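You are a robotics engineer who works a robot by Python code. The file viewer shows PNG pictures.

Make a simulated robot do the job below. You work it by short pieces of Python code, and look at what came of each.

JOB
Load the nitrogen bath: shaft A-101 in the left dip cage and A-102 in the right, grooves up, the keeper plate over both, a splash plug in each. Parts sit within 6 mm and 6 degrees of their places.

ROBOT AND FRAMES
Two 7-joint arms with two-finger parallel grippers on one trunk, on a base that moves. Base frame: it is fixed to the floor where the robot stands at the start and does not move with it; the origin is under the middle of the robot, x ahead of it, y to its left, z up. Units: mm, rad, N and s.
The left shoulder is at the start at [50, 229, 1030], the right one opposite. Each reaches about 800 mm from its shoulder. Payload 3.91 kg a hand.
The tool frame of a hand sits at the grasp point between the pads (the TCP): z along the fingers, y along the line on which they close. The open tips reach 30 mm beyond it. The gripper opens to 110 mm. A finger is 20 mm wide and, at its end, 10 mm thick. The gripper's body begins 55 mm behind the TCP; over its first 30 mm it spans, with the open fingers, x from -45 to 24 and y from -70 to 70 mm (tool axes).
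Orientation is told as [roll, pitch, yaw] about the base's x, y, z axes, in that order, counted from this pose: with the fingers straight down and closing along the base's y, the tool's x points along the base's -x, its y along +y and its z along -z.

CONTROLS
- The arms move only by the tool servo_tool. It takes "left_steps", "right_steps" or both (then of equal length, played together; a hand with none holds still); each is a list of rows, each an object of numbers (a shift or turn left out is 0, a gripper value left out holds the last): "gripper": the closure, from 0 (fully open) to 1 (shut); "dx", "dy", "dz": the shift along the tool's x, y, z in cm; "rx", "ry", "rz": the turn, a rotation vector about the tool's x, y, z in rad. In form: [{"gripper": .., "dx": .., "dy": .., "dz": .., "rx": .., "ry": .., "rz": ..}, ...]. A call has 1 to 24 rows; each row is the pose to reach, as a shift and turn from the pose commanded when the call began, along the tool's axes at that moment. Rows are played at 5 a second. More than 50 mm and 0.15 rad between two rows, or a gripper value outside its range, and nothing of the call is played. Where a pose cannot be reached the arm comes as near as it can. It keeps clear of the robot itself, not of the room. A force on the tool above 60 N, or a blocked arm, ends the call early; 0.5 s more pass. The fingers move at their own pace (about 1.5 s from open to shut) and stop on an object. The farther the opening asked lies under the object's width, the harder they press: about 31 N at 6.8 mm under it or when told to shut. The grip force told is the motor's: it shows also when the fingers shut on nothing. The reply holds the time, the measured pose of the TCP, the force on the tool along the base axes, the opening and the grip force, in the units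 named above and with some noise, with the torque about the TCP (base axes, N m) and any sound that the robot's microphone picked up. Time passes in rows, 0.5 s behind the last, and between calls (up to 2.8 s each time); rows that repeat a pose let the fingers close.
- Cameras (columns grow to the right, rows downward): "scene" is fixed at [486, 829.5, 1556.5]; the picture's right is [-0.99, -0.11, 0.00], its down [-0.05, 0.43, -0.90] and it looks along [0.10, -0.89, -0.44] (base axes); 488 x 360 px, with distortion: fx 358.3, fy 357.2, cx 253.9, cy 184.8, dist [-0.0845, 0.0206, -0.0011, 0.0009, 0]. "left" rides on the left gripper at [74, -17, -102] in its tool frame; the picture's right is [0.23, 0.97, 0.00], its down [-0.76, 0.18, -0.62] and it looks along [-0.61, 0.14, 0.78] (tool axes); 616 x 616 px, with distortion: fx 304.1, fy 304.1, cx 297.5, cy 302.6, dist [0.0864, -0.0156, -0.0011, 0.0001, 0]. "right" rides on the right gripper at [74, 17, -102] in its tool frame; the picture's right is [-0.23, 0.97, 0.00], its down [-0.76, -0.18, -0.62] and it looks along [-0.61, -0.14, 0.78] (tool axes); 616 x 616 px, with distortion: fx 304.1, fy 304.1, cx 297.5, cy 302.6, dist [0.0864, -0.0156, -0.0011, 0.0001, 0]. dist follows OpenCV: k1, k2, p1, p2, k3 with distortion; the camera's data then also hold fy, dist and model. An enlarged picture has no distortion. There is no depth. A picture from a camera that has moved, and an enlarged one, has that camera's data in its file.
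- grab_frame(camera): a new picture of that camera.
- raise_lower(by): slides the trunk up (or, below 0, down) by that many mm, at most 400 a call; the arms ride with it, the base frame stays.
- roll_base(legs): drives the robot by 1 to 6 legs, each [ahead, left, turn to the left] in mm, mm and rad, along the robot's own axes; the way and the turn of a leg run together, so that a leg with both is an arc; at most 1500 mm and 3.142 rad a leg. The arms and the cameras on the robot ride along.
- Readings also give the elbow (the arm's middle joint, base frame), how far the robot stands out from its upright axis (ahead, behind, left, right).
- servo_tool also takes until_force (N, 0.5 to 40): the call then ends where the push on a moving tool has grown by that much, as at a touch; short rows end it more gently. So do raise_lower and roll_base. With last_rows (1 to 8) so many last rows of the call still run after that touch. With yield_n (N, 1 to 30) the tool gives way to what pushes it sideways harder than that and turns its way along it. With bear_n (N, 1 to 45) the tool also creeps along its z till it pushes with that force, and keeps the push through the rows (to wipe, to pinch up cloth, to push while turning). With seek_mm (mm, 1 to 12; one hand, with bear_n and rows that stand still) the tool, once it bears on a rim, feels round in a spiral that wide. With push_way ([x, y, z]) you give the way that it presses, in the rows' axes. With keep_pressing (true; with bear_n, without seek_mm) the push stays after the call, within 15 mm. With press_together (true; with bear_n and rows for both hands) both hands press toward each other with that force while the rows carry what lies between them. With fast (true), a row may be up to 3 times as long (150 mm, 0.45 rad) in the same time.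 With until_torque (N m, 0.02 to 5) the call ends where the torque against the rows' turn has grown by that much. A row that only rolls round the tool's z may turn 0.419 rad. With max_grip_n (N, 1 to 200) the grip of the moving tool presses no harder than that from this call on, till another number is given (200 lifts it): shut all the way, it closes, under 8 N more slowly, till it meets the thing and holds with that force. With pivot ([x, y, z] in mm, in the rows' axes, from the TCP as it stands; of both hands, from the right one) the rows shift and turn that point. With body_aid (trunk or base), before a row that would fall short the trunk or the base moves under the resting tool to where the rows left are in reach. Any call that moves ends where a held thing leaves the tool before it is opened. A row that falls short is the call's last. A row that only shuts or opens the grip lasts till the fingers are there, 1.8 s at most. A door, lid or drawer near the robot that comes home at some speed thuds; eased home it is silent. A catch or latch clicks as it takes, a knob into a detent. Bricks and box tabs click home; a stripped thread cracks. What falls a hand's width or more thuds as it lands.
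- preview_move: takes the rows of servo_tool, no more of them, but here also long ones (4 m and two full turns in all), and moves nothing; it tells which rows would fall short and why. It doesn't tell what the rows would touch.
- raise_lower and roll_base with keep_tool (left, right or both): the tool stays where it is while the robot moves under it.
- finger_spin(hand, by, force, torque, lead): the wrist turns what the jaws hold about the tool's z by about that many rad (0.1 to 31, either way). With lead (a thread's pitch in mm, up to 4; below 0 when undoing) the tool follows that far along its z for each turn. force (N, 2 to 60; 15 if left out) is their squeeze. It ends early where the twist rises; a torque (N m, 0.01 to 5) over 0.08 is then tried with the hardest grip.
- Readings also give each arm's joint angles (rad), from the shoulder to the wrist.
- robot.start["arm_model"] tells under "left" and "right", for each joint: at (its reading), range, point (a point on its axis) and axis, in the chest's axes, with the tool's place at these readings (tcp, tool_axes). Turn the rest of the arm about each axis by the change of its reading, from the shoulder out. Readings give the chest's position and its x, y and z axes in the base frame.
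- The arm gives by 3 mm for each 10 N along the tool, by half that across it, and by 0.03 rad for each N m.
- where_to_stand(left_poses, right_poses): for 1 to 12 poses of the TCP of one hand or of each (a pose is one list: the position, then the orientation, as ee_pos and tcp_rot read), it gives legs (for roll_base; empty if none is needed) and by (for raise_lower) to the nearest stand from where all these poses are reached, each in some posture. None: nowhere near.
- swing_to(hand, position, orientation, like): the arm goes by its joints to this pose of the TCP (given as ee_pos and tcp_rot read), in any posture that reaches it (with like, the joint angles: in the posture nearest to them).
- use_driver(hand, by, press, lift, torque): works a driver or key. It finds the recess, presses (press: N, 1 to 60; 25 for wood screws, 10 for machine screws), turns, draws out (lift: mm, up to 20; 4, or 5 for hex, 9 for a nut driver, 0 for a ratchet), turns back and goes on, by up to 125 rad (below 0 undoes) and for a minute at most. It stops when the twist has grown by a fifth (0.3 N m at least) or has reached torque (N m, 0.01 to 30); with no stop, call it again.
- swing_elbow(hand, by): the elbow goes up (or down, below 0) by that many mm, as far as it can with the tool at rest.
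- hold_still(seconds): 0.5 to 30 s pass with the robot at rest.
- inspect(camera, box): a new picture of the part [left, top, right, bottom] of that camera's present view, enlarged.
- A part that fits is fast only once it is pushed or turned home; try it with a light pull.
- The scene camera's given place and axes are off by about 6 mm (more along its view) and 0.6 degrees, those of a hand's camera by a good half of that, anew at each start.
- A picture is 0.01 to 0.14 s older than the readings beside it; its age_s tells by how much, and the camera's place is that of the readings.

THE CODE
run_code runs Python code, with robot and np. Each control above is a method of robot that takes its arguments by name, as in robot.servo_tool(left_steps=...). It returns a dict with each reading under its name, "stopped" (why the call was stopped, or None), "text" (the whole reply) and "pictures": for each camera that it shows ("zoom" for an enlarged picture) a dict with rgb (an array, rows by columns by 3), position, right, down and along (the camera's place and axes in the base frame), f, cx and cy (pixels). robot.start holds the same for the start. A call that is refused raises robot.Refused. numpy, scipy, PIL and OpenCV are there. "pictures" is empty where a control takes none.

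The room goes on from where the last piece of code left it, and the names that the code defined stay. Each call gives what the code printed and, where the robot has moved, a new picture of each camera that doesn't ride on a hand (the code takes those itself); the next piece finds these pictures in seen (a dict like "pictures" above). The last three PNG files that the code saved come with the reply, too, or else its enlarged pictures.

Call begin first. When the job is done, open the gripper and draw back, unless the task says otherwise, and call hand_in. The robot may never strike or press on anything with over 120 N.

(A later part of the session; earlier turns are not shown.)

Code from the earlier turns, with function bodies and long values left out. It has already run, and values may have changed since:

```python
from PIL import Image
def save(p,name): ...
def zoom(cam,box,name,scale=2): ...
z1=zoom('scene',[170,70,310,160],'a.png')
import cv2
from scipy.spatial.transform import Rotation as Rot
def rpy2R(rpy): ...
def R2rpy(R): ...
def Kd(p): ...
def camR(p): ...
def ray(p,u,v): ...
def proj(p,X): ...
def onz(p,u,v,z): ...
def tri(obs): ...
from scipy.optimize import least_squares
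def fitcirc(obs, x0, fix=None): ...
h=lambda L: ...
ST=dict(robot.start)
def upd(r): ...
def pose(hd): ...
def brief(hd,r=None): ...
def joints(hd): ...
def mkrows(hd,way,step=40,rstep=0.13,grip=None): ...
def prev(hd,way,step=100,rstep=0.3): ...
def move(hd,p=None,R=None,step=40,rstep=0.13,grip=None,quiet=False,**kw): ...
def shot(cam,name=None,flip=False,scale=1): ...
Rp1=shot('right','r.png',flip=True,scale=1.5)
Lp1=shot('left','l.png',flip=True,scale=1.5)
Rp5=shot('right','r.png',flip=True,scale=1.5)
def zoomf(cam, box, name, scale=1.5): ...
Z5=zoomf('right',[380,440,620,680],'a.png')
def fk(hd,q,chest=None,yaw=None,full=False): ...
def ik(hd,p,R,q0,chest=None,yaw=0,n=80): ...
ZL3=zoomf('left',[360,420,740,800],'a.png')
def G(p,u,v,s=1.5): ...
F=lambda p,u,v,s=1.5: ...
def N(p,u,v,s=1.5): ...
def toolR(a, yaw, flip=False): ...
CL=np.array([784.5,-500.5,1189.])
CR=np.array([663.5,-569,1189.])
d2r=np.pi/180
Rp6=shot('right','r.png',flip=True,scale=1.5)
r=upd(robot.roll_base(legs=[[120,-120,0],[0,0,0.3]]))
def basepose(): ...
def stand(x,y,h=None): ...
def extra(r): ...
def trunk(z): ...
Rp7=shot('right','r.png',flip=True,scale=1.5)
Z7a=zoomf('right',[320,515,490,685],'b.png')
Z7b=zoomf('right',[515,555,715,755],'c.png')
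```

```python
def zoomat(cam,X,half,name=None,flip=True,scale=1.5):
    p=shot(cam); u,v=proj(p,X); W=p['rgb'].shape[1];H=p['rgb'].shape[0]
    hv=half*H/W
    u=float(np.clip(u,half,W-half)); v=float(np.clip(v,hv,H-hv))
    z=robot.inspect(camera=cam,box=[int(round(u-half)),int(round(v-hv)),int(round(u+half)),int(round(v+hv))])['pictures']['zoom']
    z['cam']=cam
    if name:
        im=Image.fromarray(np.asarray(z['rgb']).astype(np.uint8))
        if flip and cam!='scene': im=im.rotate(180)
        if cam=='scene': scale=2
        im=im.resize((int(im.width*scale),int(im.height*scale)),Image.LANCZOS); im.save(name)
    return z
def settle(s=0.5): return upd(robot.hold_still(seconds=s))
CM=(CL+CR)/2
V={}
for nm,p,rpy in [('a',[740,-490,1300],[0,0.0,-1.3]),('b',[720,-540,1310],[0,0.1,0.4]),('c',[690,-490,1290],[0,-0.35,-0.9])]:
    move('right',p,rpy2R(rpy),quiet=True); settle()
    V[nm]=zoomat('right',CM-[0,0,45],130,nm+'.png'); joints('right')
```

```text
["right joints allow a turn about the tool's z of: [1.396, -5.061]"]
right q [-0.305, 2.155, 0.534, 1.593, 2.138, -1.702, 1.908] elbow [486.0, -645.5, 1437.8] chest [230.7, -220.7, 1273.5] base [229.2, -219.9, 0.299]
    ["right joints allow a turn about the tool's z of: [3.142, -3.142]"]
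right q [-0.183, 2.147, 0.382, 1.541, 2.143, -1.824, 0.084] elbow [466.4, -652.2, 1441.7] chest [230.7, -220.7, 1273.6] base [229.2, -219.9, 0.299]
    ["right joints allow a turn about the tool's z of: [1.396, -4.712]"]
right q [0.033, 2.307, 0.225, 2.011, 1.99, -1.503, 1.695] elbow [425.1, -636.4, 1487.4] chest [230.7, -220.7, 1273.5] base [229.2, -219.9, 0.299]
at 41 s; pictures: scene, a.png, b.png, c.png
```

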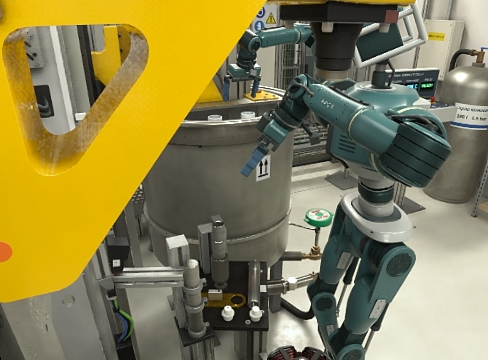

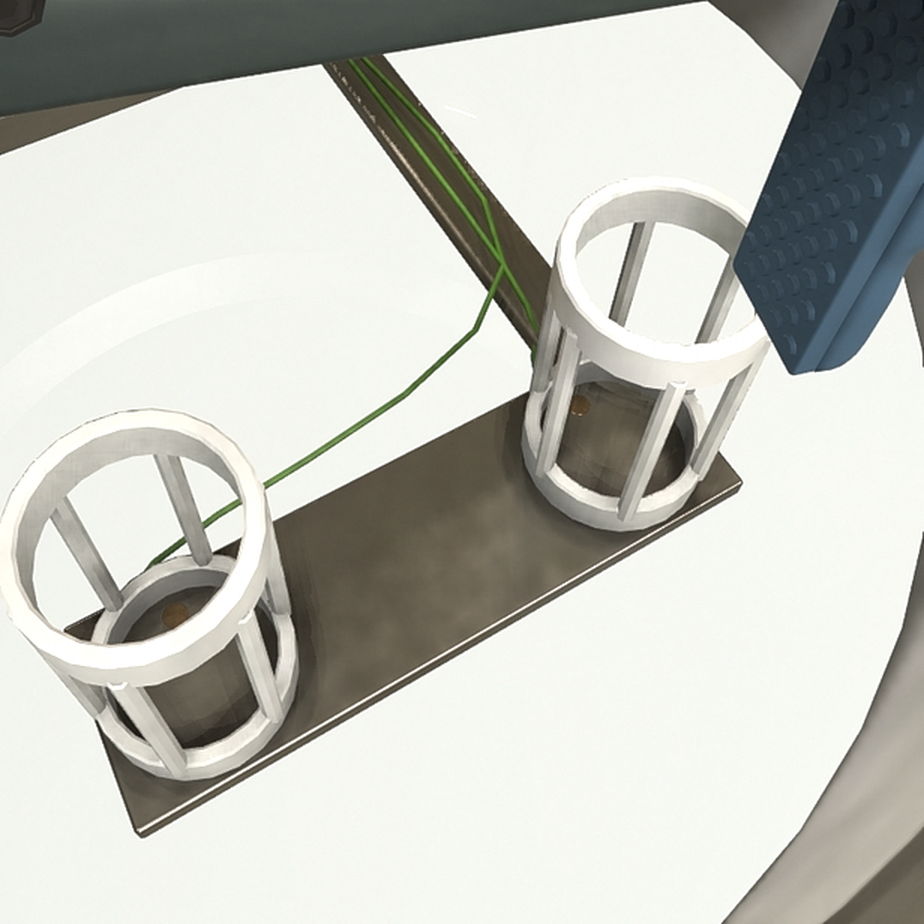

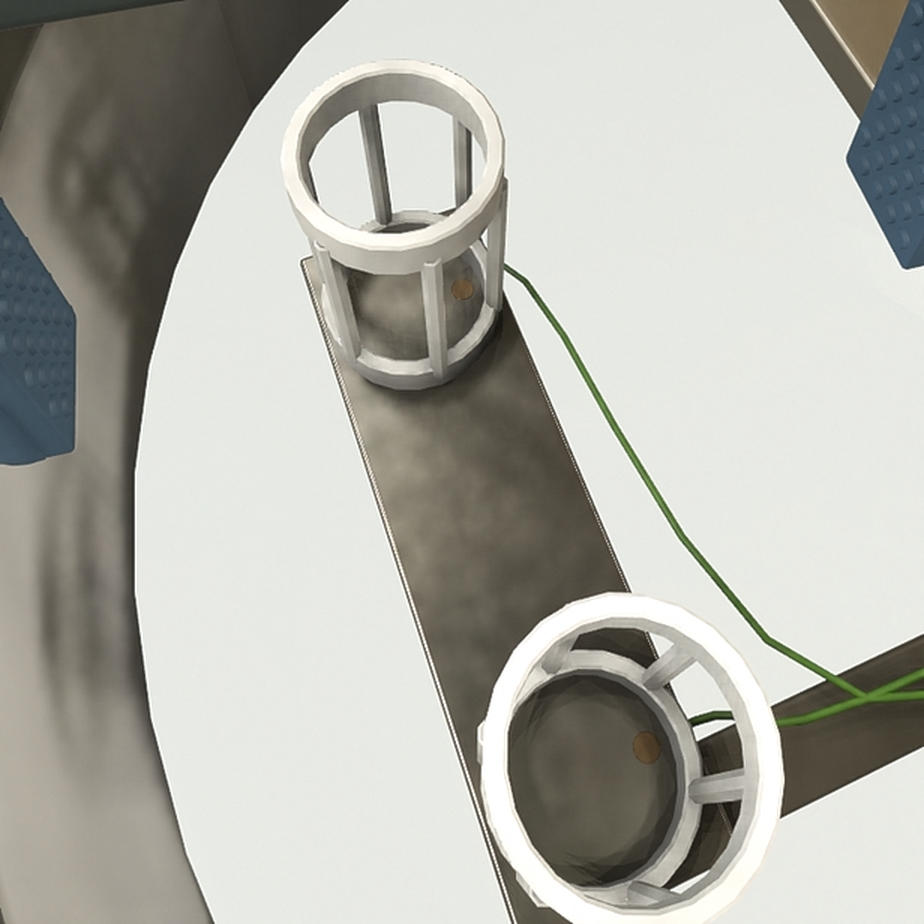

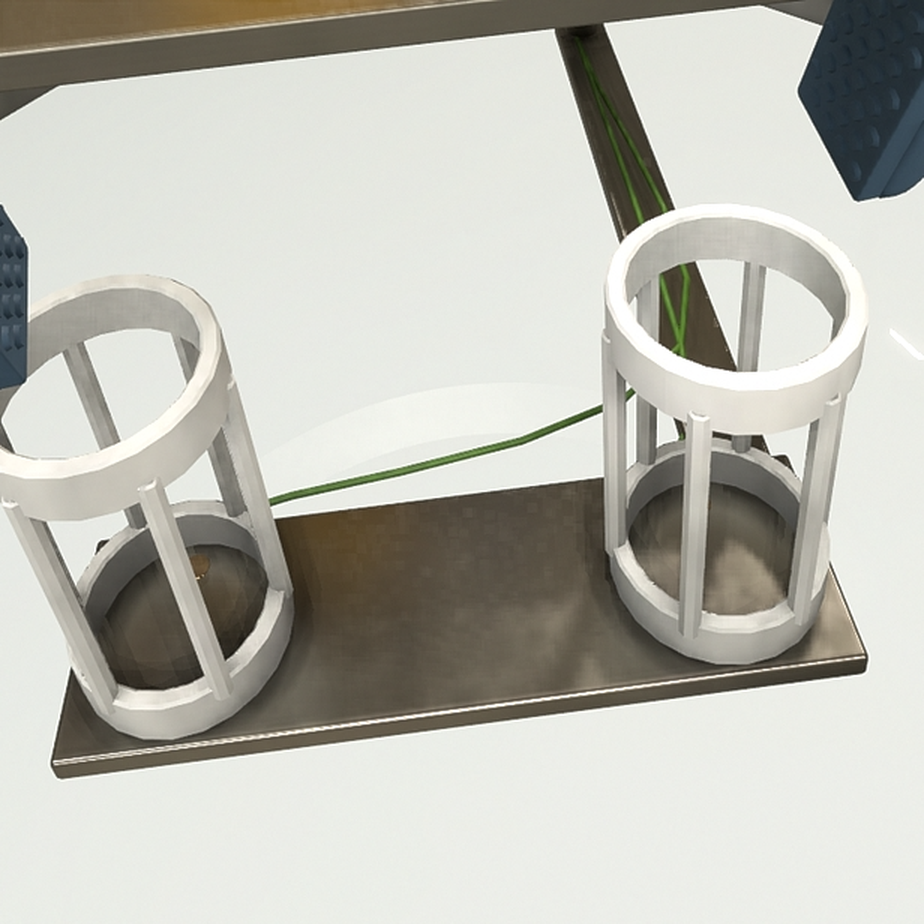

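```python
CAL={'right':np.zeros(6),'left':np.zeros(6),'scene':np.zeros(6)}
def corr(p,c):
    q=dict(p); C=camR(p); U,_,Vt=np.linalg.svd(C); C=U@Vt
    q['position']=np.array(p['position'],float)+C@c[:3]; C2=C@Rot.from_rotvec(c[3:]).as_matrix()
    q['right'],q['down'],q['along']=C2[:,0],C2[:,1],C2[:,2]; return q
def circres(p,uv,c,r,n=np.array([0,0,1.])):
    out=[]
    for u,v in uv:
        o,w=ray(p,u,v); q=o+w*((c-o)@n)/(w@n); d=q-c; L=np.linalg.norm(d); k=c+d*r/L
        tn=np.cross(n,d/L); m=np.cross(w,tn); m/=np.linalg.norm(m)
        out.append(abs((k-o)@m)*np.sign(L-r))
    return np.array(out)
def ptres(p,u,v,X):
    o,w=ray(p,u,v); e=(X-o)-w*((X-o)@w); return e
def FL(p,L): return [F(p,u,v)[1:] for u,v in L]
views={'7':None,'a':None,'b':None,'c':None,'5':None}
PTS=[('PL','7',F(Z7a,201,819)),('PL','a',F(V['a'],137,829)),('PL','b',F(V['b'],301,260)),('PL','c',F(V['c'],52,761)),
('PR','7',F(Z7b,564,847)),('PR','a',F(V['a'],743,482)),('PR','c',F(V['c'],866,656)),
('DL','7',F(Z7a,516,560)),('DL','a',F(V['a'],176,614)),('DL','b',F(V['b'],462,289)),('DR','a',F(V['a'],580,405)),('DR','b',F(V['b'],646,747))]
CIR=[('L','7',Z7a,[(111,305),(128,228),(175,158),(250,101),(385,67),(490,82),(570,150),(594,222),(575,305),(520,375),(430,433),(330,465),(225,460),(150,415)]),
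('R','7',Z7b,[(240,213),(258,153),(303,102),(432,57),(515,68),(600,105),(665,168),(705,240),(713,305),(690,385),(615,452),(520,472),(410,447),(310,380),(255,290)]),
('L','a',V['a'],[(0,540),(15,487),(65,435),(148,408),(220,430),(257,477),(266,530),(245,595),(190,645),(110,670),(45,650),(10,605)]),
('R','a',V['a'],[(556,252),(575,208),(640,177),(700,185),(745,212),(760,345),(690,363),(620,345),(570,300)]),
('L','b',V['b'],[(282,165),(300,105),(345,70),(400,59),(465,78),(500,125),(502,175),(470,222),(400,247),(330,235),(292,205)]),
('R','b',V['b'],[(482,770),(497,690),(545,622),(620,593),(700,612),(760,680),(783,775),(765,865),(500,850)]),
('L','c',V['c'],[(60,293),(125,274),(190,288),(221,345),(200,405),(130,458),(40,479)]),
('R','c',V['c'],[(606,290),(630,238),(715,204),(800,220),(850,260),(867,305),(845,360),(760,391),(680,378),(625,340)]),
('L','5',Z5,[(137,385),(150,355),(200,330),(250,324),(300,336),(319,362),(300,395),(250,416),(190,421),(150,408)]),
('R','5',Z5,[(596,387),(610,355),(650,337),(700,331),(760,345),(793,380),(780,412),(740,433),(690,436),(630,423)])]
vn=list(views); pn=['PL','PR','DL','DR']
x0=np.r_[np.zeros(6),CL,CR,27,np.concatenate([tri([o for n,_,o in PTS if n==k])[0] for k in pn]),np.zeros(6*len(vn))]
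def resid(x):
    c=x[:6];cen={'L':x[6:9],'R':x[9:12]};r=x[12];P=dict(zip(pn,x[13:25].reshape(-1,3)));nu=dict(zip(vn,x[25:].reshape(-1,6)))
    out=[c[:3]/3,c[3:]/0.005,(x[25:].reshape(-1,6)/np.array([.5,.5,.5,.0015,.0015,.0015])).ravel()]
    for n,vv,(p,u,v) in PTS: out.append(ptres(corr(p,c+nu[vv]),u,v,P[n])/0.3)
    for n,vv,p,L in CIR: out.append(circres(corr(p,c+nu[vv]),FL(p,L),cen[n],r)/0.5)
    return np.concatenate(out)
s=least_squares(resid,x0,x_scale='jac'); x=s.x; cov=np.linalg.inv(s.jac.T@s.jac); sd=np.sqrt(np.diag(cov))
print('cal',x[:6],sd[:6]); print('L',x[6:9],sd[6:9],'R',x[9:12],'r',x[12],'dist',np.linalg.norm(x[6:9]-x[9:12])); print(x[13:25].reshape(-1,3)); print(x[25:].reshape(-1,6)); print('rms',np.sqrt((s.fun**2).mean()))
```

```text
cal [-1.98   5.264 -1.22  -0.001  0.004 -0.002] [0.78  1.188 1.847 0.002 0.002 0.003]
L [ 793.477 -506.242 1186.343] [0.641 0.652 1.67 ] R [ 673.746 -579.428 1186.795] r 27.933286801812237 dist 140.32755316017364
[[ 802.954 -466.351 1086.915]
 [ 633.192 -570.038 1086.699]
 [ 802.198 -521.163 1087.104]
 [ 682.437 -593.889 1088.019]]
[[-0.019 -0.239  0.339 -0.     0.     0.001]
 [-0.022  0.83  -0.533 -0.001 -0.    -0.001]
 [-0.034 -0.089  0.347  0.    -0.     0.   ]
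 [-0.302 -0.324 -0.236  0.001 -0.001 -0.001]
 [ 0.322 -0.031  0.05   0.     0.001  0.001]]
rms 0.6633039219245601
at 41 s; pictures: none, as the robot has not moved
```

```python
CAL['right']=x[:6].copy(); CL=x[6:9].copy(); CR=x[9:12].copy(); CM=(CL+CR)/2
def overlay(p,name,polys=(),pts=(),cam=None,scale=None,flip=None,cal=True):
    cam=cam or p.get('cam','right'); q=corr(p,CAL[cam]) if cal else p
    if scale is None: scale=2 if cam=='scene' else 1.5
    if flip is None: flip=cam!='scene'
    im=np.asarray(p['rgb']).astype(np.uint8); H,W=im.shape[:2]
    im=cv2.resize(im,(int(W*scale),int(H*scale)),interpolation=cv2.INTER_CUBIC)
    cols=[(255,0,0),(0,255,0),(0,120,255),(255,0,255),(0,255,255)]
    for i,P in enumerate(polys):
        uv=(np.atleast_2d(proj(q,P))+.5)*scale-.5
        cv2.polylines(im,[np.round(np.clip(uv,-1e4,1e4)*16).astype(np.int32)],False,cols[i%5],1,cv2.LINE_AA,4)
    for P in pts:
        uv=(proj(q,P)+.5)*scale-.5; cv2.drawMarker(im,(int(round(uv[0])),int(round(uv[1]))),(255,0,0),cv2.MARKER_CROSS,14,1)
    if flip: im=im[::-1,::-1]
    Image.fromarray(im).save(name)
def circ(c,r,n=(0,0,1)):
    n=np.array(n,float);n/=np.linalg.norm(n);a=np.cross(n,[1,0,0] if abs(n[0])<.9 else [0,1,0]);a/=np.linalg.norm(a);b=np.cross(n,a)
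    t=np.linspace(0,2*np.pi,73)[:,None]; return np.array(c)+r*(np.cos(t)*a+np.sin(t)*b)
P,Rr=pose('right'); T=lambda v:P+Rr@np.array(v,float)
FZ=[]
for sgn,nm in((1,'a.png'),(-1,'b.png')):
    z=zoomat('right',T([0,55*sgn,20]),55); FZ.append((z,P.copy(),Rr.copy()))
    overlay(z,nm,polys=[np.array([T([-10,55*sgn,-10]),T([-10,55*sgn,30]),T([10,55*sgn,30]),T([10,55*sgn,-10])])])
```

```text
at 41 s; pictures: a.png, b.png
```

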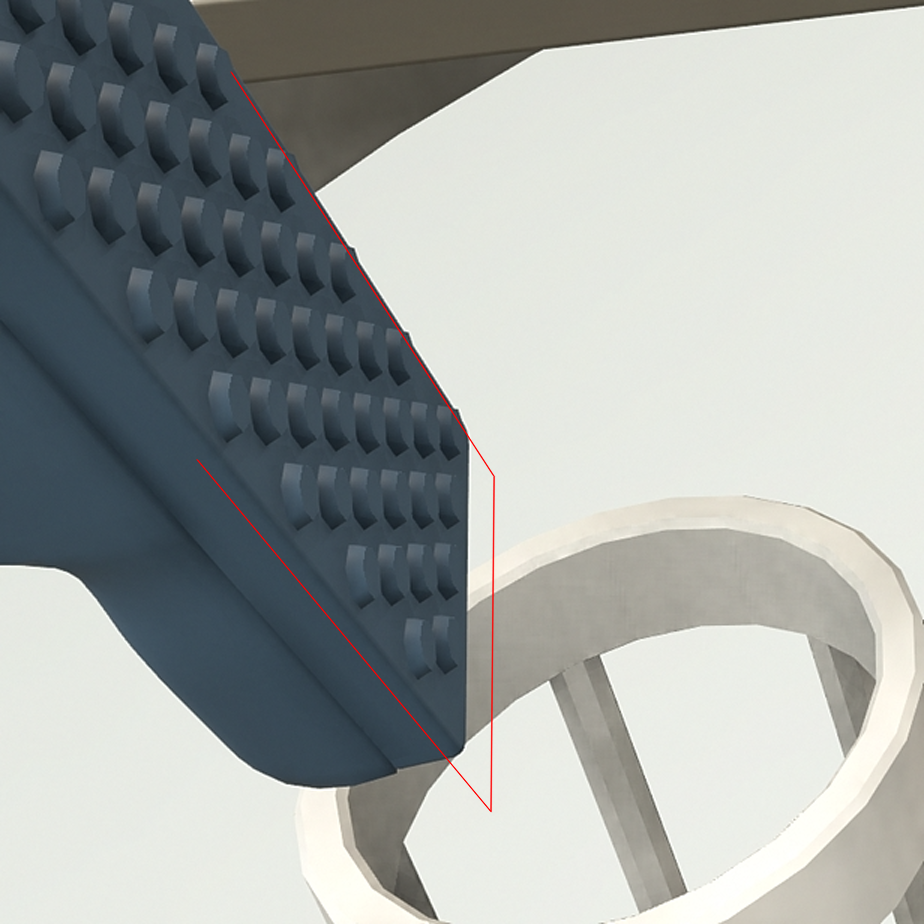

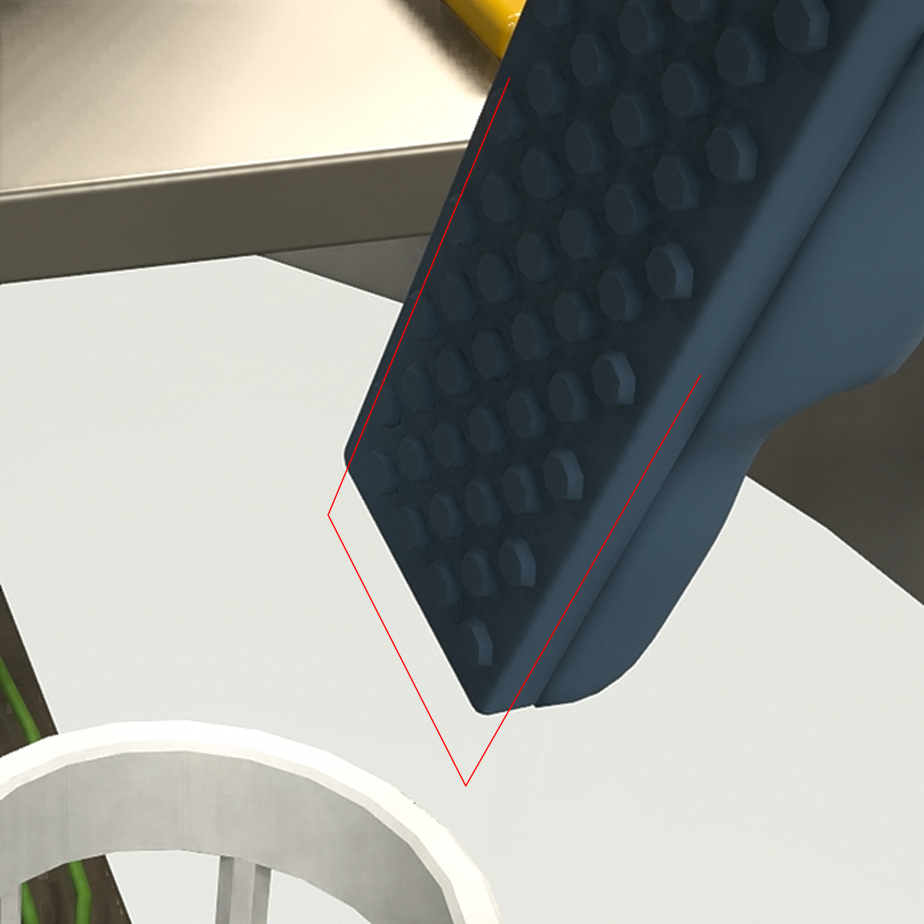

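```python
FP=[(0,-1,1,469,433),(0,1,1,465,752),(1,-1,-1,343,458),(1,1,-1,481,717)]
def fingres(c,g):
    out=[(g-np.array([10,55.6,30]))/np.array([.5,.5,1.0])]
    for k,sx,sy,u,v in FP:
        z,P_,R_=FZ[k]; X=P_+R_@np.array([sx*g[0],sy*g[1],g[2]])
        out.append(ptres(corr(z,c),*F(z,u,v)[1:],X)/0.3)
    return np.concatenate(out)
def resid2(x): return np.r_[resid(x[:-3]),fingres(x[:6],x[-3:])]
s=least_squares(resid2,np.r_[x0,10,55.6,30],x_scale='jac'); x=s.x; cov=np.linalg.inv(s.jac.T@s.jac); sd=np.sqrt(np.diag(cov))
print('cal',x[:3],x[3:6]*1000,sd[:6]); print('L',x[6:9],sd[6:9],'R',x[9:12],'r',x[12],'dist',np.linalg.norm(x[6:9]-x[9:12])); print(x[13:25].reshape(-1,3)); print(x[25:-3].reshape(-1,6)); print('fing',x[-3:],'rms',np.sqrt((s.fun**2).mean())); print(fingres(x[:6],x[-3:]))
for z,P_,R_ in FZ: print(R_.T@(z['position']-P_), (R_.T@camR(z)).T)
```

```text
cal [-1.899  2.255  0.357] [-1.928  2.424  1.533] [0.383 0.645 1.187 0.002 0.002 0.002]
L [ 793.203 -506.176 1183.24 ] [0.562 0.51  1.144] R [ 673.146 -579.012 1183.483] r 27.953246270769487 dist 140.42289385899699
[[ 802.826 -466.272 1084.085]
 [ 632.776 -569.207 1083.842]
 [ 801.916 -521.09  1084.174]
 [ 681.815 -593.446 1084.944]]
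[[-0.054 -0.139  0.382 -0.001  0.     0.001]
 [-0.143  1.245 -0.197 -0.002 -0.    -0.001]
 [ 0.276  0.379  0.667 -0.001  0.     0.   ]
 [-0.558 -0.375 -0.465  0.001 -0.001 -0.001]
 [ 0.332 -0.177 -0.1    0.001  0.001  0.001]]
fing [ 9.588 55.322 28.697] rms 0.6858592986354892
[-0.824 -0.557 -1.303  0.223 -0.062  0.295 -0.024  0.355 -0.214 -0.369  0.22  -0.401 -0.048  0.309 -0.38 ]
[  72.943   17.258 -102.072] [[-0.227  0.974 -0.   ]
 [-0.762 -0.178 -0.623]
 [-0.607 -0.142  0.782]]
[  72.943   17.258 -102.072] [[-0.227  0.974 -0.   ]
 [-0.762 -0.178 -0.623]
 [-0.607 -0.142  0.782]]
at 41 s; pictures: none, as the robot has not moved
```

```python
acc={'left':[],'right':[]}
for i in range(12):
    settle()
    for hd in acc:
        p=shot(hd); P_,R_=pose(hd); acc[hd].append((R_.T@(p['position']-P_),R_.T@camR(p),p['position'],P_))
MT={}
for hd in acc:
    t=np.array([a[0] for a in acc[hd]]); Rm=Rot.from_matrix([a[1] for a in acc[hd]]).mean().as_matrix(); MT[hd]=(t.mean(0),Rm)
    print(hd,t.mean(0),t.std(0),'cam pos sd',np.array([a[2] for a in acc[hd]]).std(0),'tcp sd',np.array([a[3] for a in acc[hd]]).std(0)); print(Rm.T)
```

```text
left [  73.9    -18.255 -102.753] [0.004 0.049 0.003] cam pos sd [0.    0.049 0.   ] tcp sd [0. 0. 0.]
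[[ 0.226  0.974 -0.   ]
 [-0.762  0.177 -0.623]
 [-0.606  0.141  0.783]]
right [  72.891   17.117 -101.987] [0.011 0.074 0.024] cam pos sd [0.    0.    0.028] tcp sd [0.    0.028 0.   ]
[[-0.228  0.974 -0.001]
 [-0.762 -0.179 -0.623]
 [-0.606 -0.141  0.783]]
at 48 s; pictures: scene
```

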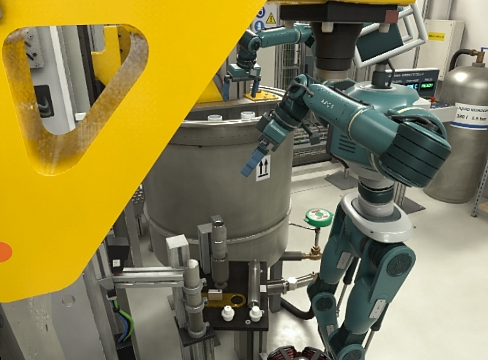

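```python
def orth(M): U,_,Vt=np.linalg.svd(M); return U@Vt
MT={'right':(np.array([74,17.3,-102.]),orth(np.array([[-0.227,0.974,0],[-0.762,-0.178,-0.623],[-0.607,-0.142,0.782]]).T)),
    'left':(np.array([74,-17.3,-102.]),orth(np.array([[0.227,0.974,0],[-0.762,0.178,-0.623],[-0.607,0.142,0.782]]).T))}
def picpose(p,hd):
    R=orth(camR(p))@MT[hd][1].T; return np.array(p['position'])-R@MT[hd][0],R
def tpose(hd): return picpose(shot(hd),hd)
FZ=[(z,)+picpose(z,'right') for z,_,_ in FZ]
for sig in (1,0.3):
    def resid3(x):
        r=resid2(x); r[6:6+6*len(vn)]/=sig; return r
    s=least_squares(resid3,np.r_[x0,10,55.6,30],x_scale='jac'); x=s.x; sd=np.sqrt(np.diag(np.linalg.inv(s.jac.T@s.jac)))
    print(sig,'cal',x[:3],x[3:6]*1000,sd[:6]); print('L',x[6:9],sd[6:9],'R',x[9:12],'r',x[12],'dist',np.linalg.norm(x[6:9]-x[9:12]),'plate z',x[15],'fing',x[-3:],'chi2',(s.fun**2).sum(),len(s.fun))
CAL['right']=x[:6].copy(); CL=x[6:9].copy(); CR=x[9:12].copy(); CM=(CL+CR)/2; ZF=x[15]
polys=lambda C:[circ(C,28),circ(C,23),circ(C-[0,0,C[2]-ZF],28),circ(C-[0,0,C[2]-ZF-14],23)]
overlay(Z7a,'a.png',polys(CL)); overlay(V['b'],'b.png',polys(CL)+polys(CR))
```

```text
1 cal [-1.677  3.043  0.407] [-1.548  2.358  1.419] [0.385 0.646 1.187 0.002 0.002 0.002]
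L [ 793.352 -506.249 1184.042] [0.561 0.509 1.143] R [ 673.484 -578.982 1184.284] r 27.909569165484115 dist 140.20907898813465 plate z 1084.9037072268254 fing [ 9.632 55.581 28.987] chi2 85.94633043444023 194
0.3 cal [-2.412  4.922 -2.22 ] [-3.63   6.698  0.339] [0.256 0.481 0.966 0.001 0.001 0.002]
L [ 793.509 -505.613 1187.548] [0.302 0.262 0.725] R [ 673.883 -578.907 1187.422] r 27.94268306891859 dist 140.2936935050553 plate z 1089.0114035033366 fing [ 9.645 55.592 25.758] chi2 144.32683938337226 194
at 48 s; pictures: a.png, b.png
```

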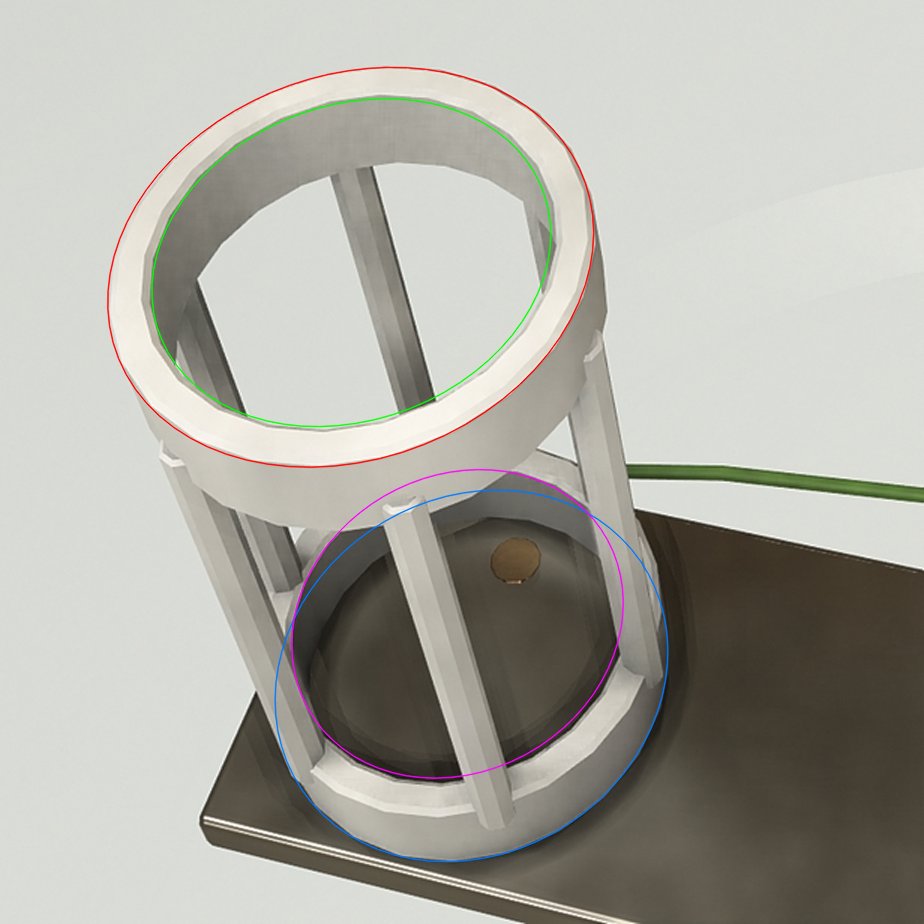

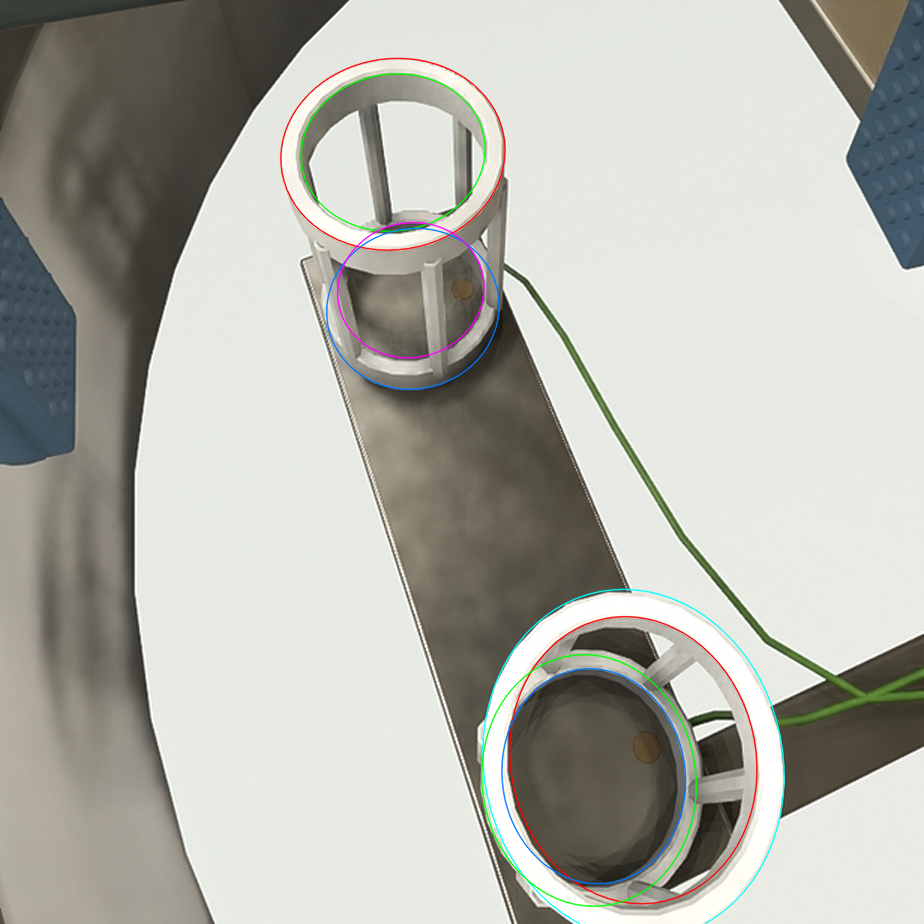

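```python
sig=0.75
s=least_squares(resid3,np.r_[x0,10,55.6,30],x_scale='jac'); x=s.x
CAL['right']=x[:6].copy(); CL=x[6:9].copy(); CR=x[9:12].copy(); CM=(CL+CR)/2; ZF=x[15]; print(CAL['right'],CL,CR,ZF)
print('pink',tri([F(ZL3,800,178),F(Lp1,846,676),F(Rp1,382,787)]))
print('post corner',tri([F(ZL3,717,171),F(Lp1,801,667)]), 'post2',tri([F(Lp1,889,732),F(Rp1,410,828)]))
print('nozzle',tri([F(ZL3,635,405),F(Lp1,775,848)]))
C_=lambda p,cam='right':corr(p,CAL[cam])
print('rim',fitcirc([(C_(Rp5),FL(Rp5,[(310,600),(400,628),(500,636),(600,632),(700,608),(800,555),(842,500),(820,455),(775,422),(270,495),(330,445)])),(C_(Rp7),FL(Rp7,[(35,490),(10,600),(20,720),(70,830),(140,910),(900,298)]))],[830,-700,1212,370]))
move('right',[640,-380,1370],rpy2R([0,-0.5,0.1]),quiet=True)
stand(130,-100); stand(100,-30,0); brief('right'); brief('left'); joints('left'); joints('right')
```

```text
[-1.822  3.331 -0.114 -0.002  0.003  0.001] [ 793.375 -506.101 1184.758] [ 673.577 -578.967 1184.889] 1085.865969185179
pink (array([ 721. , -211.5,  877.1]), [1.7, 0.4, 1.3])
post corner (array([ 731. , -186.5,  869.4]), [1.5, 1.5]) post2 (array([ 695. , -231.8,  853.4]), [0.5, 0.5])
nozzle (array([ 715.9, -194.9,  703.9]), [0.2, 0.2])
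rim (array([ 826.5, -710.8, 1206.4,  366.4]), np.float64(7.4))
    ["right joints allow a turn about the tool's z of: [2.094, -4.189]"]
stand [ 130.    -102.9      0.299] None []
stand [ 99.7   -30.3     0.007] None []
right t 54.2 pos [445.4, -300.0, 1372.8] rot [0.004, -0.498, -0.198] F [-0.3, -0.5, -0.3] T [-0.02, -0.03, -0.02] w 110.2 gf 0.2 stop None
left t 54.2 pos [498.2, 120.8, 1243.7] rot [-0.005, -0.603, -0.387] F [-0.3, -0.7, 0.5] T [0.03, 0.01, -0.01] w 110.0 gf 0.0 stop None
left q [2.039, 0.983, -1.571, 2.306, 1.532, -1.33, 0.984] elbow [313.6, 444.7, 1357.5] chest [99.7, -30.3, 1272.7] base [96.8, -30.7, 0.007]
right q [0.105, 2.267, 0.632, 2.105, 2.128, -1.436, 1.014] elbow [147.6, -488.0, 1483.1] chest [99.7, -30.3, 1272.7] base [96.8, -30.7, 0.007]
at 54 s; pictures: scene
```

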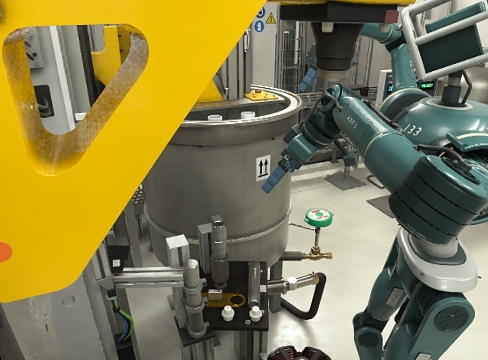

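```python
move('left',[470,190,1270],rpy2R([0,-0.45,-0.6]),quiet=True); joints('left')
move('right',[530,-130,1250],rpy2R([0,-0.1,0.0]),quiet=True); joints('right')
trunk(1060); brief('right'); joints('left')
move('right',[560,-120,930],rpy2R([0,0.0,0.0]),quiet=True); settle(); joints('right')
T1=shot('right','r.png',flip=True,scale=1.5)
T1z=zoomat('right',[590,-115,720],135,'a.png')
```

```text
["left joints allow a turn about the tool's z of: [3.491, -2.443]"]
left q [2.072, 1.192, -1.477, 2.222, 1.859, -1.489, 0.489] elbow [262.0, 479.4, 1339.9] chest [99.6, -29.9, 1272.7] base [96.8, -30.7, 0.007]
right t 57.2 pos [528.3, -137.5, 1253.3] rot [-0.002, -0.114, -0.014] F [-0.3, 0.1, -0.2] T [-0.02, -0.03, 0.01] w 110.2 gf 0.0 stop None
   err mm 8.4 rad 0.020
    ['right hand out of reach, approached as far as the arm can: row 6 (row 6: joint 2 at its end (1 is at the shoulder); short by 8.0 mm and 0.017 rad)', "right joints allow a turn about the tool's z of: [1.745, -4.189]"]
right q [-1.084, 2.562, 1.515, 1.787, 1.906, -1.655, 1.232] elbow [390.9, -411.0, 1397.3] chest [99.0, -29.1, 1272.3] base [96.8, -30.7, 0.007]
trunk [99.8, -30.6, 1063.5] []
right t 60.4 pos [529.4, -136.1, 1040.8] rot [-0.003, -0.113, -0.013] F [0.2, 0.1, -1.0] T [0.02, 0.0, -0.03] w 110.2 gf 0.2 stop None
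left q [2.089, 1.19, -1.501, 2.222, 1.861, -1.48, 0.482] elbow [260.9, 481.2, 1130.1] chest [99.8, -30.6, 1063.5] base [96.8, -30.7, 0.007]
right t 61.1 pos [533.0, -136.1, 1029.3] rot [0.005, -0.103, -0.014] F [0.6, -0.2, 1.2] T [0.0, 0.02, 0.0] w 110.2 gf 0.0 stop None
   err mm 104.2 rad 0.104
    ['right hand out of reach, approached as far as the arm can: row 1 (row 1: joint 1, 2 at its end (1 is at the shoulder); short by 28.0 mm and 0.035 rad)', "right joints allow a turn about the tool's z of: [1.745, -4.189]"]
right q [-1.154, 2.559, 1.562, 1.791, 1.864, -1.67, 1.241] elbow [398.3, -410.0, 1170.6] chest [99.4, -29.4, 1062.4] base [96.8, -30.7, 0.007]
at 62 s; pictures: scene, r.png, a.png
```

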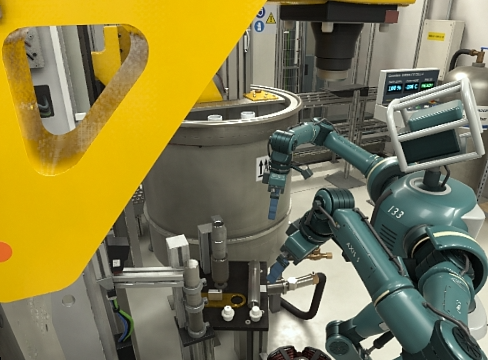

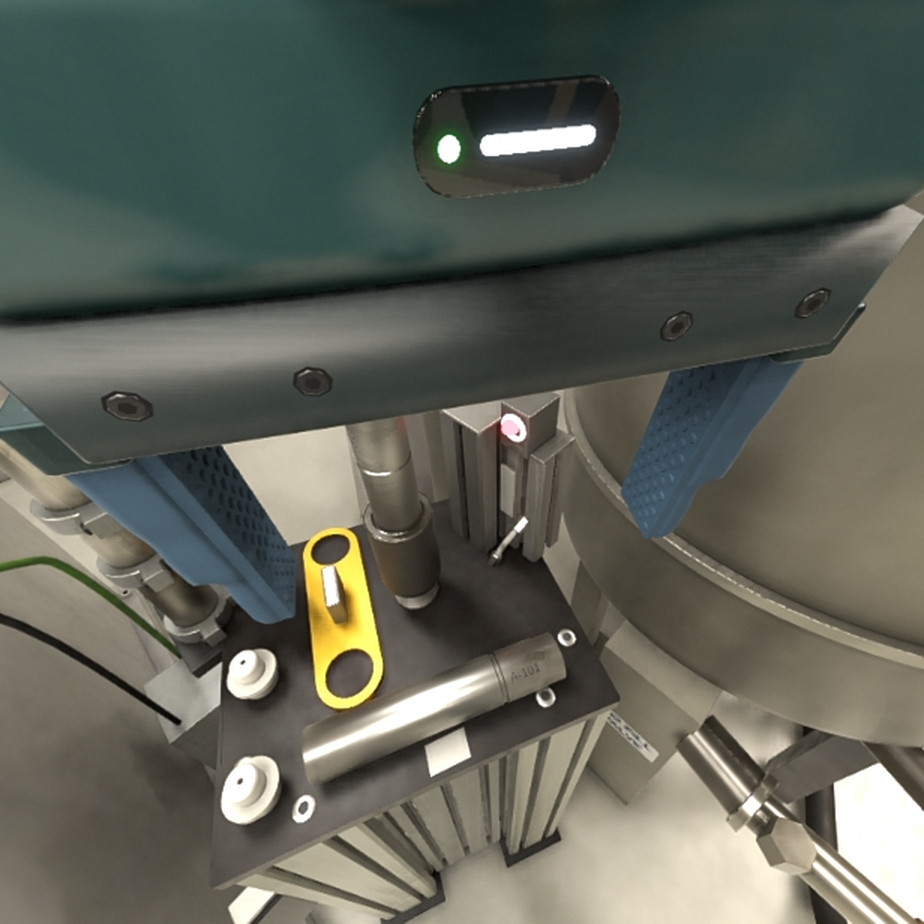

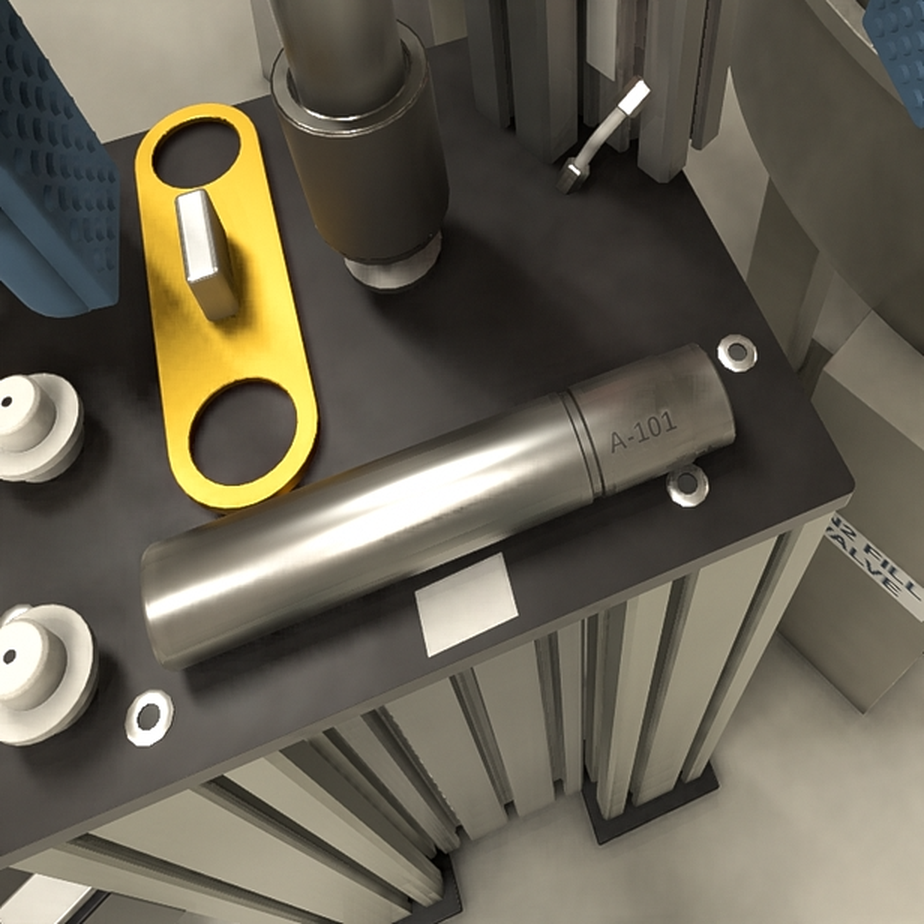

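```python
qn=np.array(ST['right_joint angles']); qb=qn.copy(); qb[0]+=np.pi; qb[1]=np.pi-qb[1]; qb[2]-=np.pi
print(qb,fk('right',qb)[0])
TC=np.array([826.5,-710.8])
def rep(nm,p,R,ch,yaw,q0):
    q,e,m,el=ik('right',np.array(p,float),R,q0,np.array(ch,float),yaw); print('  ',nm,q.round(2),'err',round(e,1),'marg',round(m,2),'elbow',el.round(),'tank',round(np.linalg.norm(el[:2]-TC)-370)); return q
print('table')
for nm,p,R in [('pick',[588,-125,735],rpy2R([0,0.35,-1.47])),('lift',[540,-150,900],rpy2R([0,0.35,-1.47])),('up',[540,-150,900],rpy2R([0,-1.22,0.3])),('stand',[575,-125,818],rpy2R([0,-1.22,0.3])),('regrip',[590,-120,900],toolR(60*d2r,0.3)),('A102',[702,-107,925],toolR(60*d2r,0.2)),('A102up',[702,-107,1060],toolR(60*d2r,0.2))]:
    rep(nm,p,R,[100,-30,1060],0,qb)
print('bath')
for nm,p,R in [('L hi60',CL+[0,0,250],toolR(60*d2r,-0.2)),('L lo60',CL+[0,0,100],toolR(60*d2r,-0.2)),('R hi60',CR+[0,0,250],toolR(60*d2r,-0.3)),('L hi90',CL+[0,0,250],toolR(90*d2r,-0.2)),('K hi',CM+[0,0,170],toolR(90*d2r,0.546)),('K lo',CM+[0,0,25],toolR(90*d2r,0.546)),('plugL',CL+[0,0,190],toolR(90*d2r,0))]:
    rep(nm,p,R,[230,-220,1275],0.3,qb)
```

```text
[ 1.988  0.583 -1.58   1.791  1.864 -1.67   1.241] [ 531.995 -135.32  1030.703]
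table
   pick [ 1.19  0.59 -1.48  1.5   1.52 -1.18  2.32] err 0.0 marg 0.68 elbow [ 400. -414.  962.] tank 149
   lift [ 1.68  0.79 -1.65  1.85  1.86 -1.26  2.49] err 0.0 marg 0.51 elbow [ 381. -466. 1084.] tank 139
   up [ 1.08  0.95 -1.48  2.45 -0.04 -1.21  1.42] err 0.0 marg 0.07 elbow [ 324. -500.  969.] tank 175
   stand [ 0.88  0.8  -1.48  2.17 -0.26 -1.08  1.45] err 0.0 marg 0.34 elbow [ 329. -467.  915.] tank 184
   regrip [ 1.6   0.66 -1.59  1.99  1.13 -1.3   1.09] err 0.0 marg 0.53 elbow [ 406. -434. 1067.] tank 133
   A102 [ 1.62  0.44 -1.55  1.47  1.21 -1.27  0.89] err 0.0 marg 0.73 elbow [ 439. -373. 1074.] tank 144
   A102up [ 1.92  0.38 -1.58  1.33  1.5  -1.39  0.77] err 0.0 marg 0.62 elbow [ 427. -357. 1160.] tank 164
bath
   L hi60 [ 2.53  1.05 -1.81  1.44  1.55 -1.87  0.77] err 0.0 marg 0.14 elbow [ 520. -640. 1413.] tank -56
   L lo60 [ 2.13  1.33 -1.64  1.85  1.38 -1.7   0.94] err 0.0 marg 0.31 elbow [ 510. -683. 1323.] tank -52
   R hi60 [ 2.96  1.31 -1.98  1.75  1.6  -2.01  0.85] err 64.2 marg 0.0 elbow [ 457. -698. 1370.] tank 0
   L hi90 [ 2.58  0.7  -2.33  0.83  2.12 -2.01  0.48] err 21.3 marg 0.0 elbow [ 537. -561. 1477.] tank -44
   K hi [ 2.69  1.13 -2.2   1.43  1.94 -2.01 -0.  ] err 15.8 marg 0.0 elbow [ 497. -663. 1403.] tank -37
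   K lo [ 2.09  1.42 -1.75  1.74  1.71 -1.88  0.09] err 0.0 marg 0.12 elbow [ 493. -696. 1305.] tank -36
   plugL [ 2.48  0.9  -2.09  1.11  1.95 -2.01  0.45] err 0.1 marg 0.0 elbow [ 543. -606. 1431.] tank -68
at 62 s; pictures: none, as the robot has not moved
```

```python
bathposes=lambda y:[('L hi60',CL+[0,0,250],toolR(60*d2r,y)),('L lo60',CL+[0,0,100],toolR(60*d2r,y)),('R hi60',CR+[0,0,250],toolR(60*d2r,y-.1)),('R lo60',CR+[0,0,100],toolR(60*d2r,y-.1)),('K hi',CM+[0,0,170],toolR(90*d2r,0.546)),('K lo',CM+[0,0,25],toolR(90*d2r,0.546)),('plugL',CL+[0,0,190],toolR(90*d2r,0)),('plugR',CR+[0,0,190],toolR(90*d2r,0))]
for st in ([250,-240,0],[280,-240,-0.15]):
    print('bath B',st)
    for nm,p,R in bathposes(-0.2): rep(nm,p,R,[st[0],st[1],1280],st[2],np.array([2.5,0.8,-2.2,1.3,1.9,-1.9,0.6]))
qa=np.array([-0.2,2.1,0.6,1.8,2.0,-1.6,1.3])
for st in ([100,0,0.5],[150,-50,0.6]):
  print('table A',st)
  for nm,p,R in [('pick',[588,-125,735],rpy2R([0,0.35,-1.47])),('lift',[540,-150,900],rpy2R([0,0.35,-1.47])),('stand',[575,-125,818],rpy2R([0,-1.22,0.3])),('regrip',[590,-120,900],toolR(60*d2r,0.3)),('A102',[702,-107,925],toolR(60*d2r,0.2)),('A102up',[702,-107,1060],toolR(60*d2r,0.2)),('keeper',[705,-31,735],toolR(90*d2r,0.1)),('plug',[646,37,750],toolR(90*d2r,0.1))]:
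    rep(nm,p,R,[st[0],st[1],950],st[2],qa)
```

```text
bath B [250, -240, 0]
   L hi60 [ 2.35  0.66 -1.75  1.29  1.69 -1.67  0.78] err 0.0 marg 0.34 elbow [ 485. -643. 1458.] tank -22
   L lo60 [ 2.05  0.87 -1.68  1.69  1.47 -1.51  1.01] err 0.0 marg 0.5 elbow [ 492. -692. 1378.] tank -35
   R hi60 [ 2.55  1.01 -1.75  1.69  1.73 -1.86  0.92] err 0.0 marg 0.15 elbow [ 403. -721. 1429.] tank 53
   R lo60 [ 2.19  1.26 -1.66  2.09  1.51 -1.68  1.08] err 0.0 marg 0.33 elbow [ 393. -759. 1344.] tank 66
   K hi [ 2.35  0.74 -1.97  1.28  2.07 -1.88 -0.04] err 0.0 marg 0.13 elbow [ 477. -664. 1445.] tank -18
   K lo [ 2.02  0.93 -1.83  1.59  1.84 -1.67  0.1 ] err 0.0 marg 0.33 elbow [ 483. -705. 1363.] tank -27
   plugL [ 2.25  0.46 -1.96  0.86  2.07 -1.92  0.37] err 0.0 marg 0.09 elbow [ 527. -591. 1454.] tank -47
   plugR [ 2.51  0.9  -2.01  1.45  2.09 -1.96  0.53] err 0.0 marg 0.04 elbow [ 428. -702. 1441.] tank 28
bath B [280, -240, -0.15]
   L hi60 [ 2.32  0.52 -1.7   1.26  1.74 -1.63  0.77] err 0.0 marg 0.38 elbow [ 478. -641. 1467.] tank -15
   L lo60 [ 2.04  0.71 -1.67  1.67  1.5  -1.46  1.01] err 0.0 marg 0.54 elbow [ 487. -691. 1391.] tank -30
   R hi60 [ 2.5   0.9  -1.71  1.68  1.79 -1.77  0.91] err 0.0 marg 0.23 elbow [ 387. -720. 1446.] tank 70
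   R lo60 [ 2.17  1.11 -1.67  2.08  1.55 -1.6   1.1 ] err 0.0 marg 0.41 elbow [ 383. -759. 1366.] tank 77
   K hi [ 2.31  0.59 -1.91  1.26  2.11 -1.84 -0.06] err 0.0 marg 0.16 elbow [ 472. -661. 1454.] tank -12
   K lo [ 2.    0.76 -1.81  1.57  1.88 -1.64  0.09] err 0.0 marg 0.37 elbow [ 481. -704. 1374.] tank -25
   plugL [ 2.22  0.31 -1.9   0.83  2.1  -1.9   0.35] err 0.0 marg 0.1 elbow [ 524. -587. 1457.] tank -43
   plugR [ 2.45  0.77 -1.95  1.44  2.14 -1.91  0.5 ] err 0.0 marg 0.1 elbow [ 420. -698. 1456.] tank 37
table A [100, 0, 0.5]
   pick [-0.28  1.87 -0.02  2.08  1.95 -0.89  2.36] err 0.0 marg 0.43 elbow [ 435. -415. 1032.] tank 120
   lift [-0.35  1.5   0.87  2.16  2.01 -1.73  2.64] err 0.0 marg 0.27 elbow [ 411. -445.  940.] tank 123
   stand [-0.48  0.5   0.41  2.51  0.21 -1.17  0.51] err 175.0 marg 0.0 elbow [ 233. -365.  704.] tank 317
   regrip [ 0.15  1.91  0.18  2.35  1.59 -1.28  1.05] err 0.0 marg 0.16 elbow [ 397. -431. 1057.] tank 143
   A102 [-0.36  2.07  0.54  1.91  1.64 -1.2   0.94] err 0.0 marg 0.5 elbow [ 444. -378. 1091.] tank 137
   A102up [-0.33  2.2   0.77  1.61  1.85 -1.47  0.74] err 0.0 marg 0.36 elbow [ 436. -353. 1129.] tank 159
   keeper [-1.04  2.43  0.63  1.49  2.07 -1.08  0.87] err 0.0 marg 0.11 elbow [ 537. -242. 1058.] tank 180
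   plug [-1.06  2.51  0.78  1.63  2.   -1.12  1.14] err 0.0 marg 0.05 elbow [ 540. -215. 1065.] tank 203
table A [150, -50, 0.6]
   pick [-0.38  1.3   0.36  2.33  1.51 -1.41  2.71] err 0.0 marg 0.18 elbow [ 481. -465.  871.] tank 54
   lift [-0.55  1.44  1.19  2.39  2.07 -1.73  2.93] err 0.0 marg 0.08 elbow [ 491. -469.  928.] tank 43
   stand [-1.15 -0.08  0.16  2.51 -0.16 -0.8   0.28] err 478.2 marg 0.0 elbow [  83. -349.  806.] tank 457
   regrip [ 0.22  2.01  0.22  2.51  1.67 -1.31  1.33] err 12.5 marg 0.0 elbow [ 470. -447. 1086.] tank 73
   A102 [-0.18  2.05  0.45  2.13  1.62 -1.29  1.17] err 0.0 marg 0.39 elbow [ 510. -410. 1095.] tank 67
   A102up [-0.13  2.2   0.67  1.82  1.88 -1.52  0.96] err 0.0 marg 0.37 elbow [ 492. -389. 1138.] tank 94
   keeper [-0.95  2.37  0.59  1.74  1.98 -1.04  1.13] err 0.0 marg 0.2 elbow [ 600. -272. 1071.] tank 123
   plug [-1.01  2.49  0.78  1.81  1.94 -1.09  1.39] err 0.0 marg 0.07 elbow [ 605. -230. 1073.] tank 160
at 62 s; pictures: none, as the robot has not moved
```

```python
qn=np.array(ST['right_joint angles'])
qA=np.array([-0.2,1.75,0.7,2.3,1.9,-1.6,1.3]); qB=np.array([1.9,1.35,-1.5,2.3,1.7,-1.6,1.3])
def sweep(hd,qa,qb,n=7):
    for t in np.linspace(0,1,n):
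        P,R,pts,ax=fk(hd,qa+(qb-qa)*t,full=True); print('  tcp',P.round(),'wrist',pts[5].round(),'elbow',pts[3].round(),'rpy',R2rpy(R).round(2),'tank',round(min(np.linalg.norm(v[:2]-TC) for v in(P,pts[5],pts[3]))-370))
sweep('right',qn,qA,4); print(); sweep('right',qA,qB)
```

```text
tcp [ 532. -135. 1031.] wrist [ 512. -136. 1220.] elbow [ 399. -410. 1172.] rpy [ 0.   -0.1  -0.01] tank 153
  tcp [ 516. -246. 1053.] wrist [ 478. -225. 1238.] elbow [ 318. -478. 1205.] rpy [-0.07 -0.22 -0.21] tank 189
  tcp [ 473. -321. 1050.] wrist [ 430. -304. 1234.] elbow [ 236. -530. 1187.] rpy [ 0.   -0.25 -0.38] tank 157
  tcp [ 427. -338. 1021.] wrist [ 381. -350. 1205.] elbow [ 182. -561. 1126.] rpy [ 0.16 -0.19 -0.46] tank 177

  tcp [ 427. -338. 1021.] wrist [ 381. -350. 1205.] elbow [ 182. -561. 1126.] rpy [ 0.16 -0.19 -0.46] tank 177
  tcp [ 426. -354. 1012.] wrist [ 377. -371. 1195.] elbow [ 166. -565. 1106.] rpy [ 0.21 -0.18 -0.53] tank 166
  tcp [ 429. -357. 1002.] wrist [ 379. -382. 1183.] elbow [ 164. -568. 1084.] rpy [ 0.25 -0.16 -0.56] tank 163
  tcp [ 435. -347.  992.] wrist [ 385. -379. 1172.] elbow [ 176. -568. 1067.] rpy [ 0.28 -0.15 -0.53] tank 164
  tcp [ 444. -331.  986.] wrist [ 395. -365. 1167.] elbow [ 196. -565. 1061.] rpy [ 0.28 -0.16 -0.48] tank 169
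  tcp [ 453. -316.  985.] wrist [ 403. -344. 1166.] elbow [ 219. -561. 1069.] rpy [ 0.24 -0.19 -0.41] tank 174
  tcp [ 460. -309.  987.] wrist [ 408. -322. 1169.] elbow [ 235. -556. 1092.] rpy [ 0.16 -0.24 -0.35] tank 174
at 62 s; pictures: none, as the robot has not moved
```

```python
def swingq(hd,q):
    P,R=fk(hd,q); r=upd(robot.swing_to(hand=hd,position=[float(v) for v in P],orientation=[float(v) for v in R2rpy(R)],like=[float(v) for v in q])); brief(hd); joints(hd); print(extra(r)); return r
swingq('right',qA)
swingq('right',qB)
```

```text
right t 64.2 pos [425.4, -338.0, 1020.9] rot [0.168, -0.191, -0.464] F [-0.4, 0.1, -0.3] T [0.01, -0.01, 0.0] w 110.2 gf 0.1 stop None
right q [-0.152, 1.761, 0.651, 2.3, 1.909, -1.588, 1.3] elbow [181.3, -558.4, 1128.6] chest [99.3, -29.3, 1062.1] base [96.8, -30.7, 0.007]
[]
right t 68.5 pos [459.8, -309.6, 986.9] rot [0.16, -0.237, -0.345] F [-0.3, 0.0, 0.2] T [-0.01, -0.01, 0.0] w 110.2 gf 0.0 stop None
right q [1.794, 1.349, -1.391, 2.304, 1.686, -1.618, 1.302] elbow [237.6, -556.1, 1087.9] chest [99.0, -31.1, 1063.6] base [96.8, -30.7, 0.007]
[]
at 69 s; pictures: scene
```

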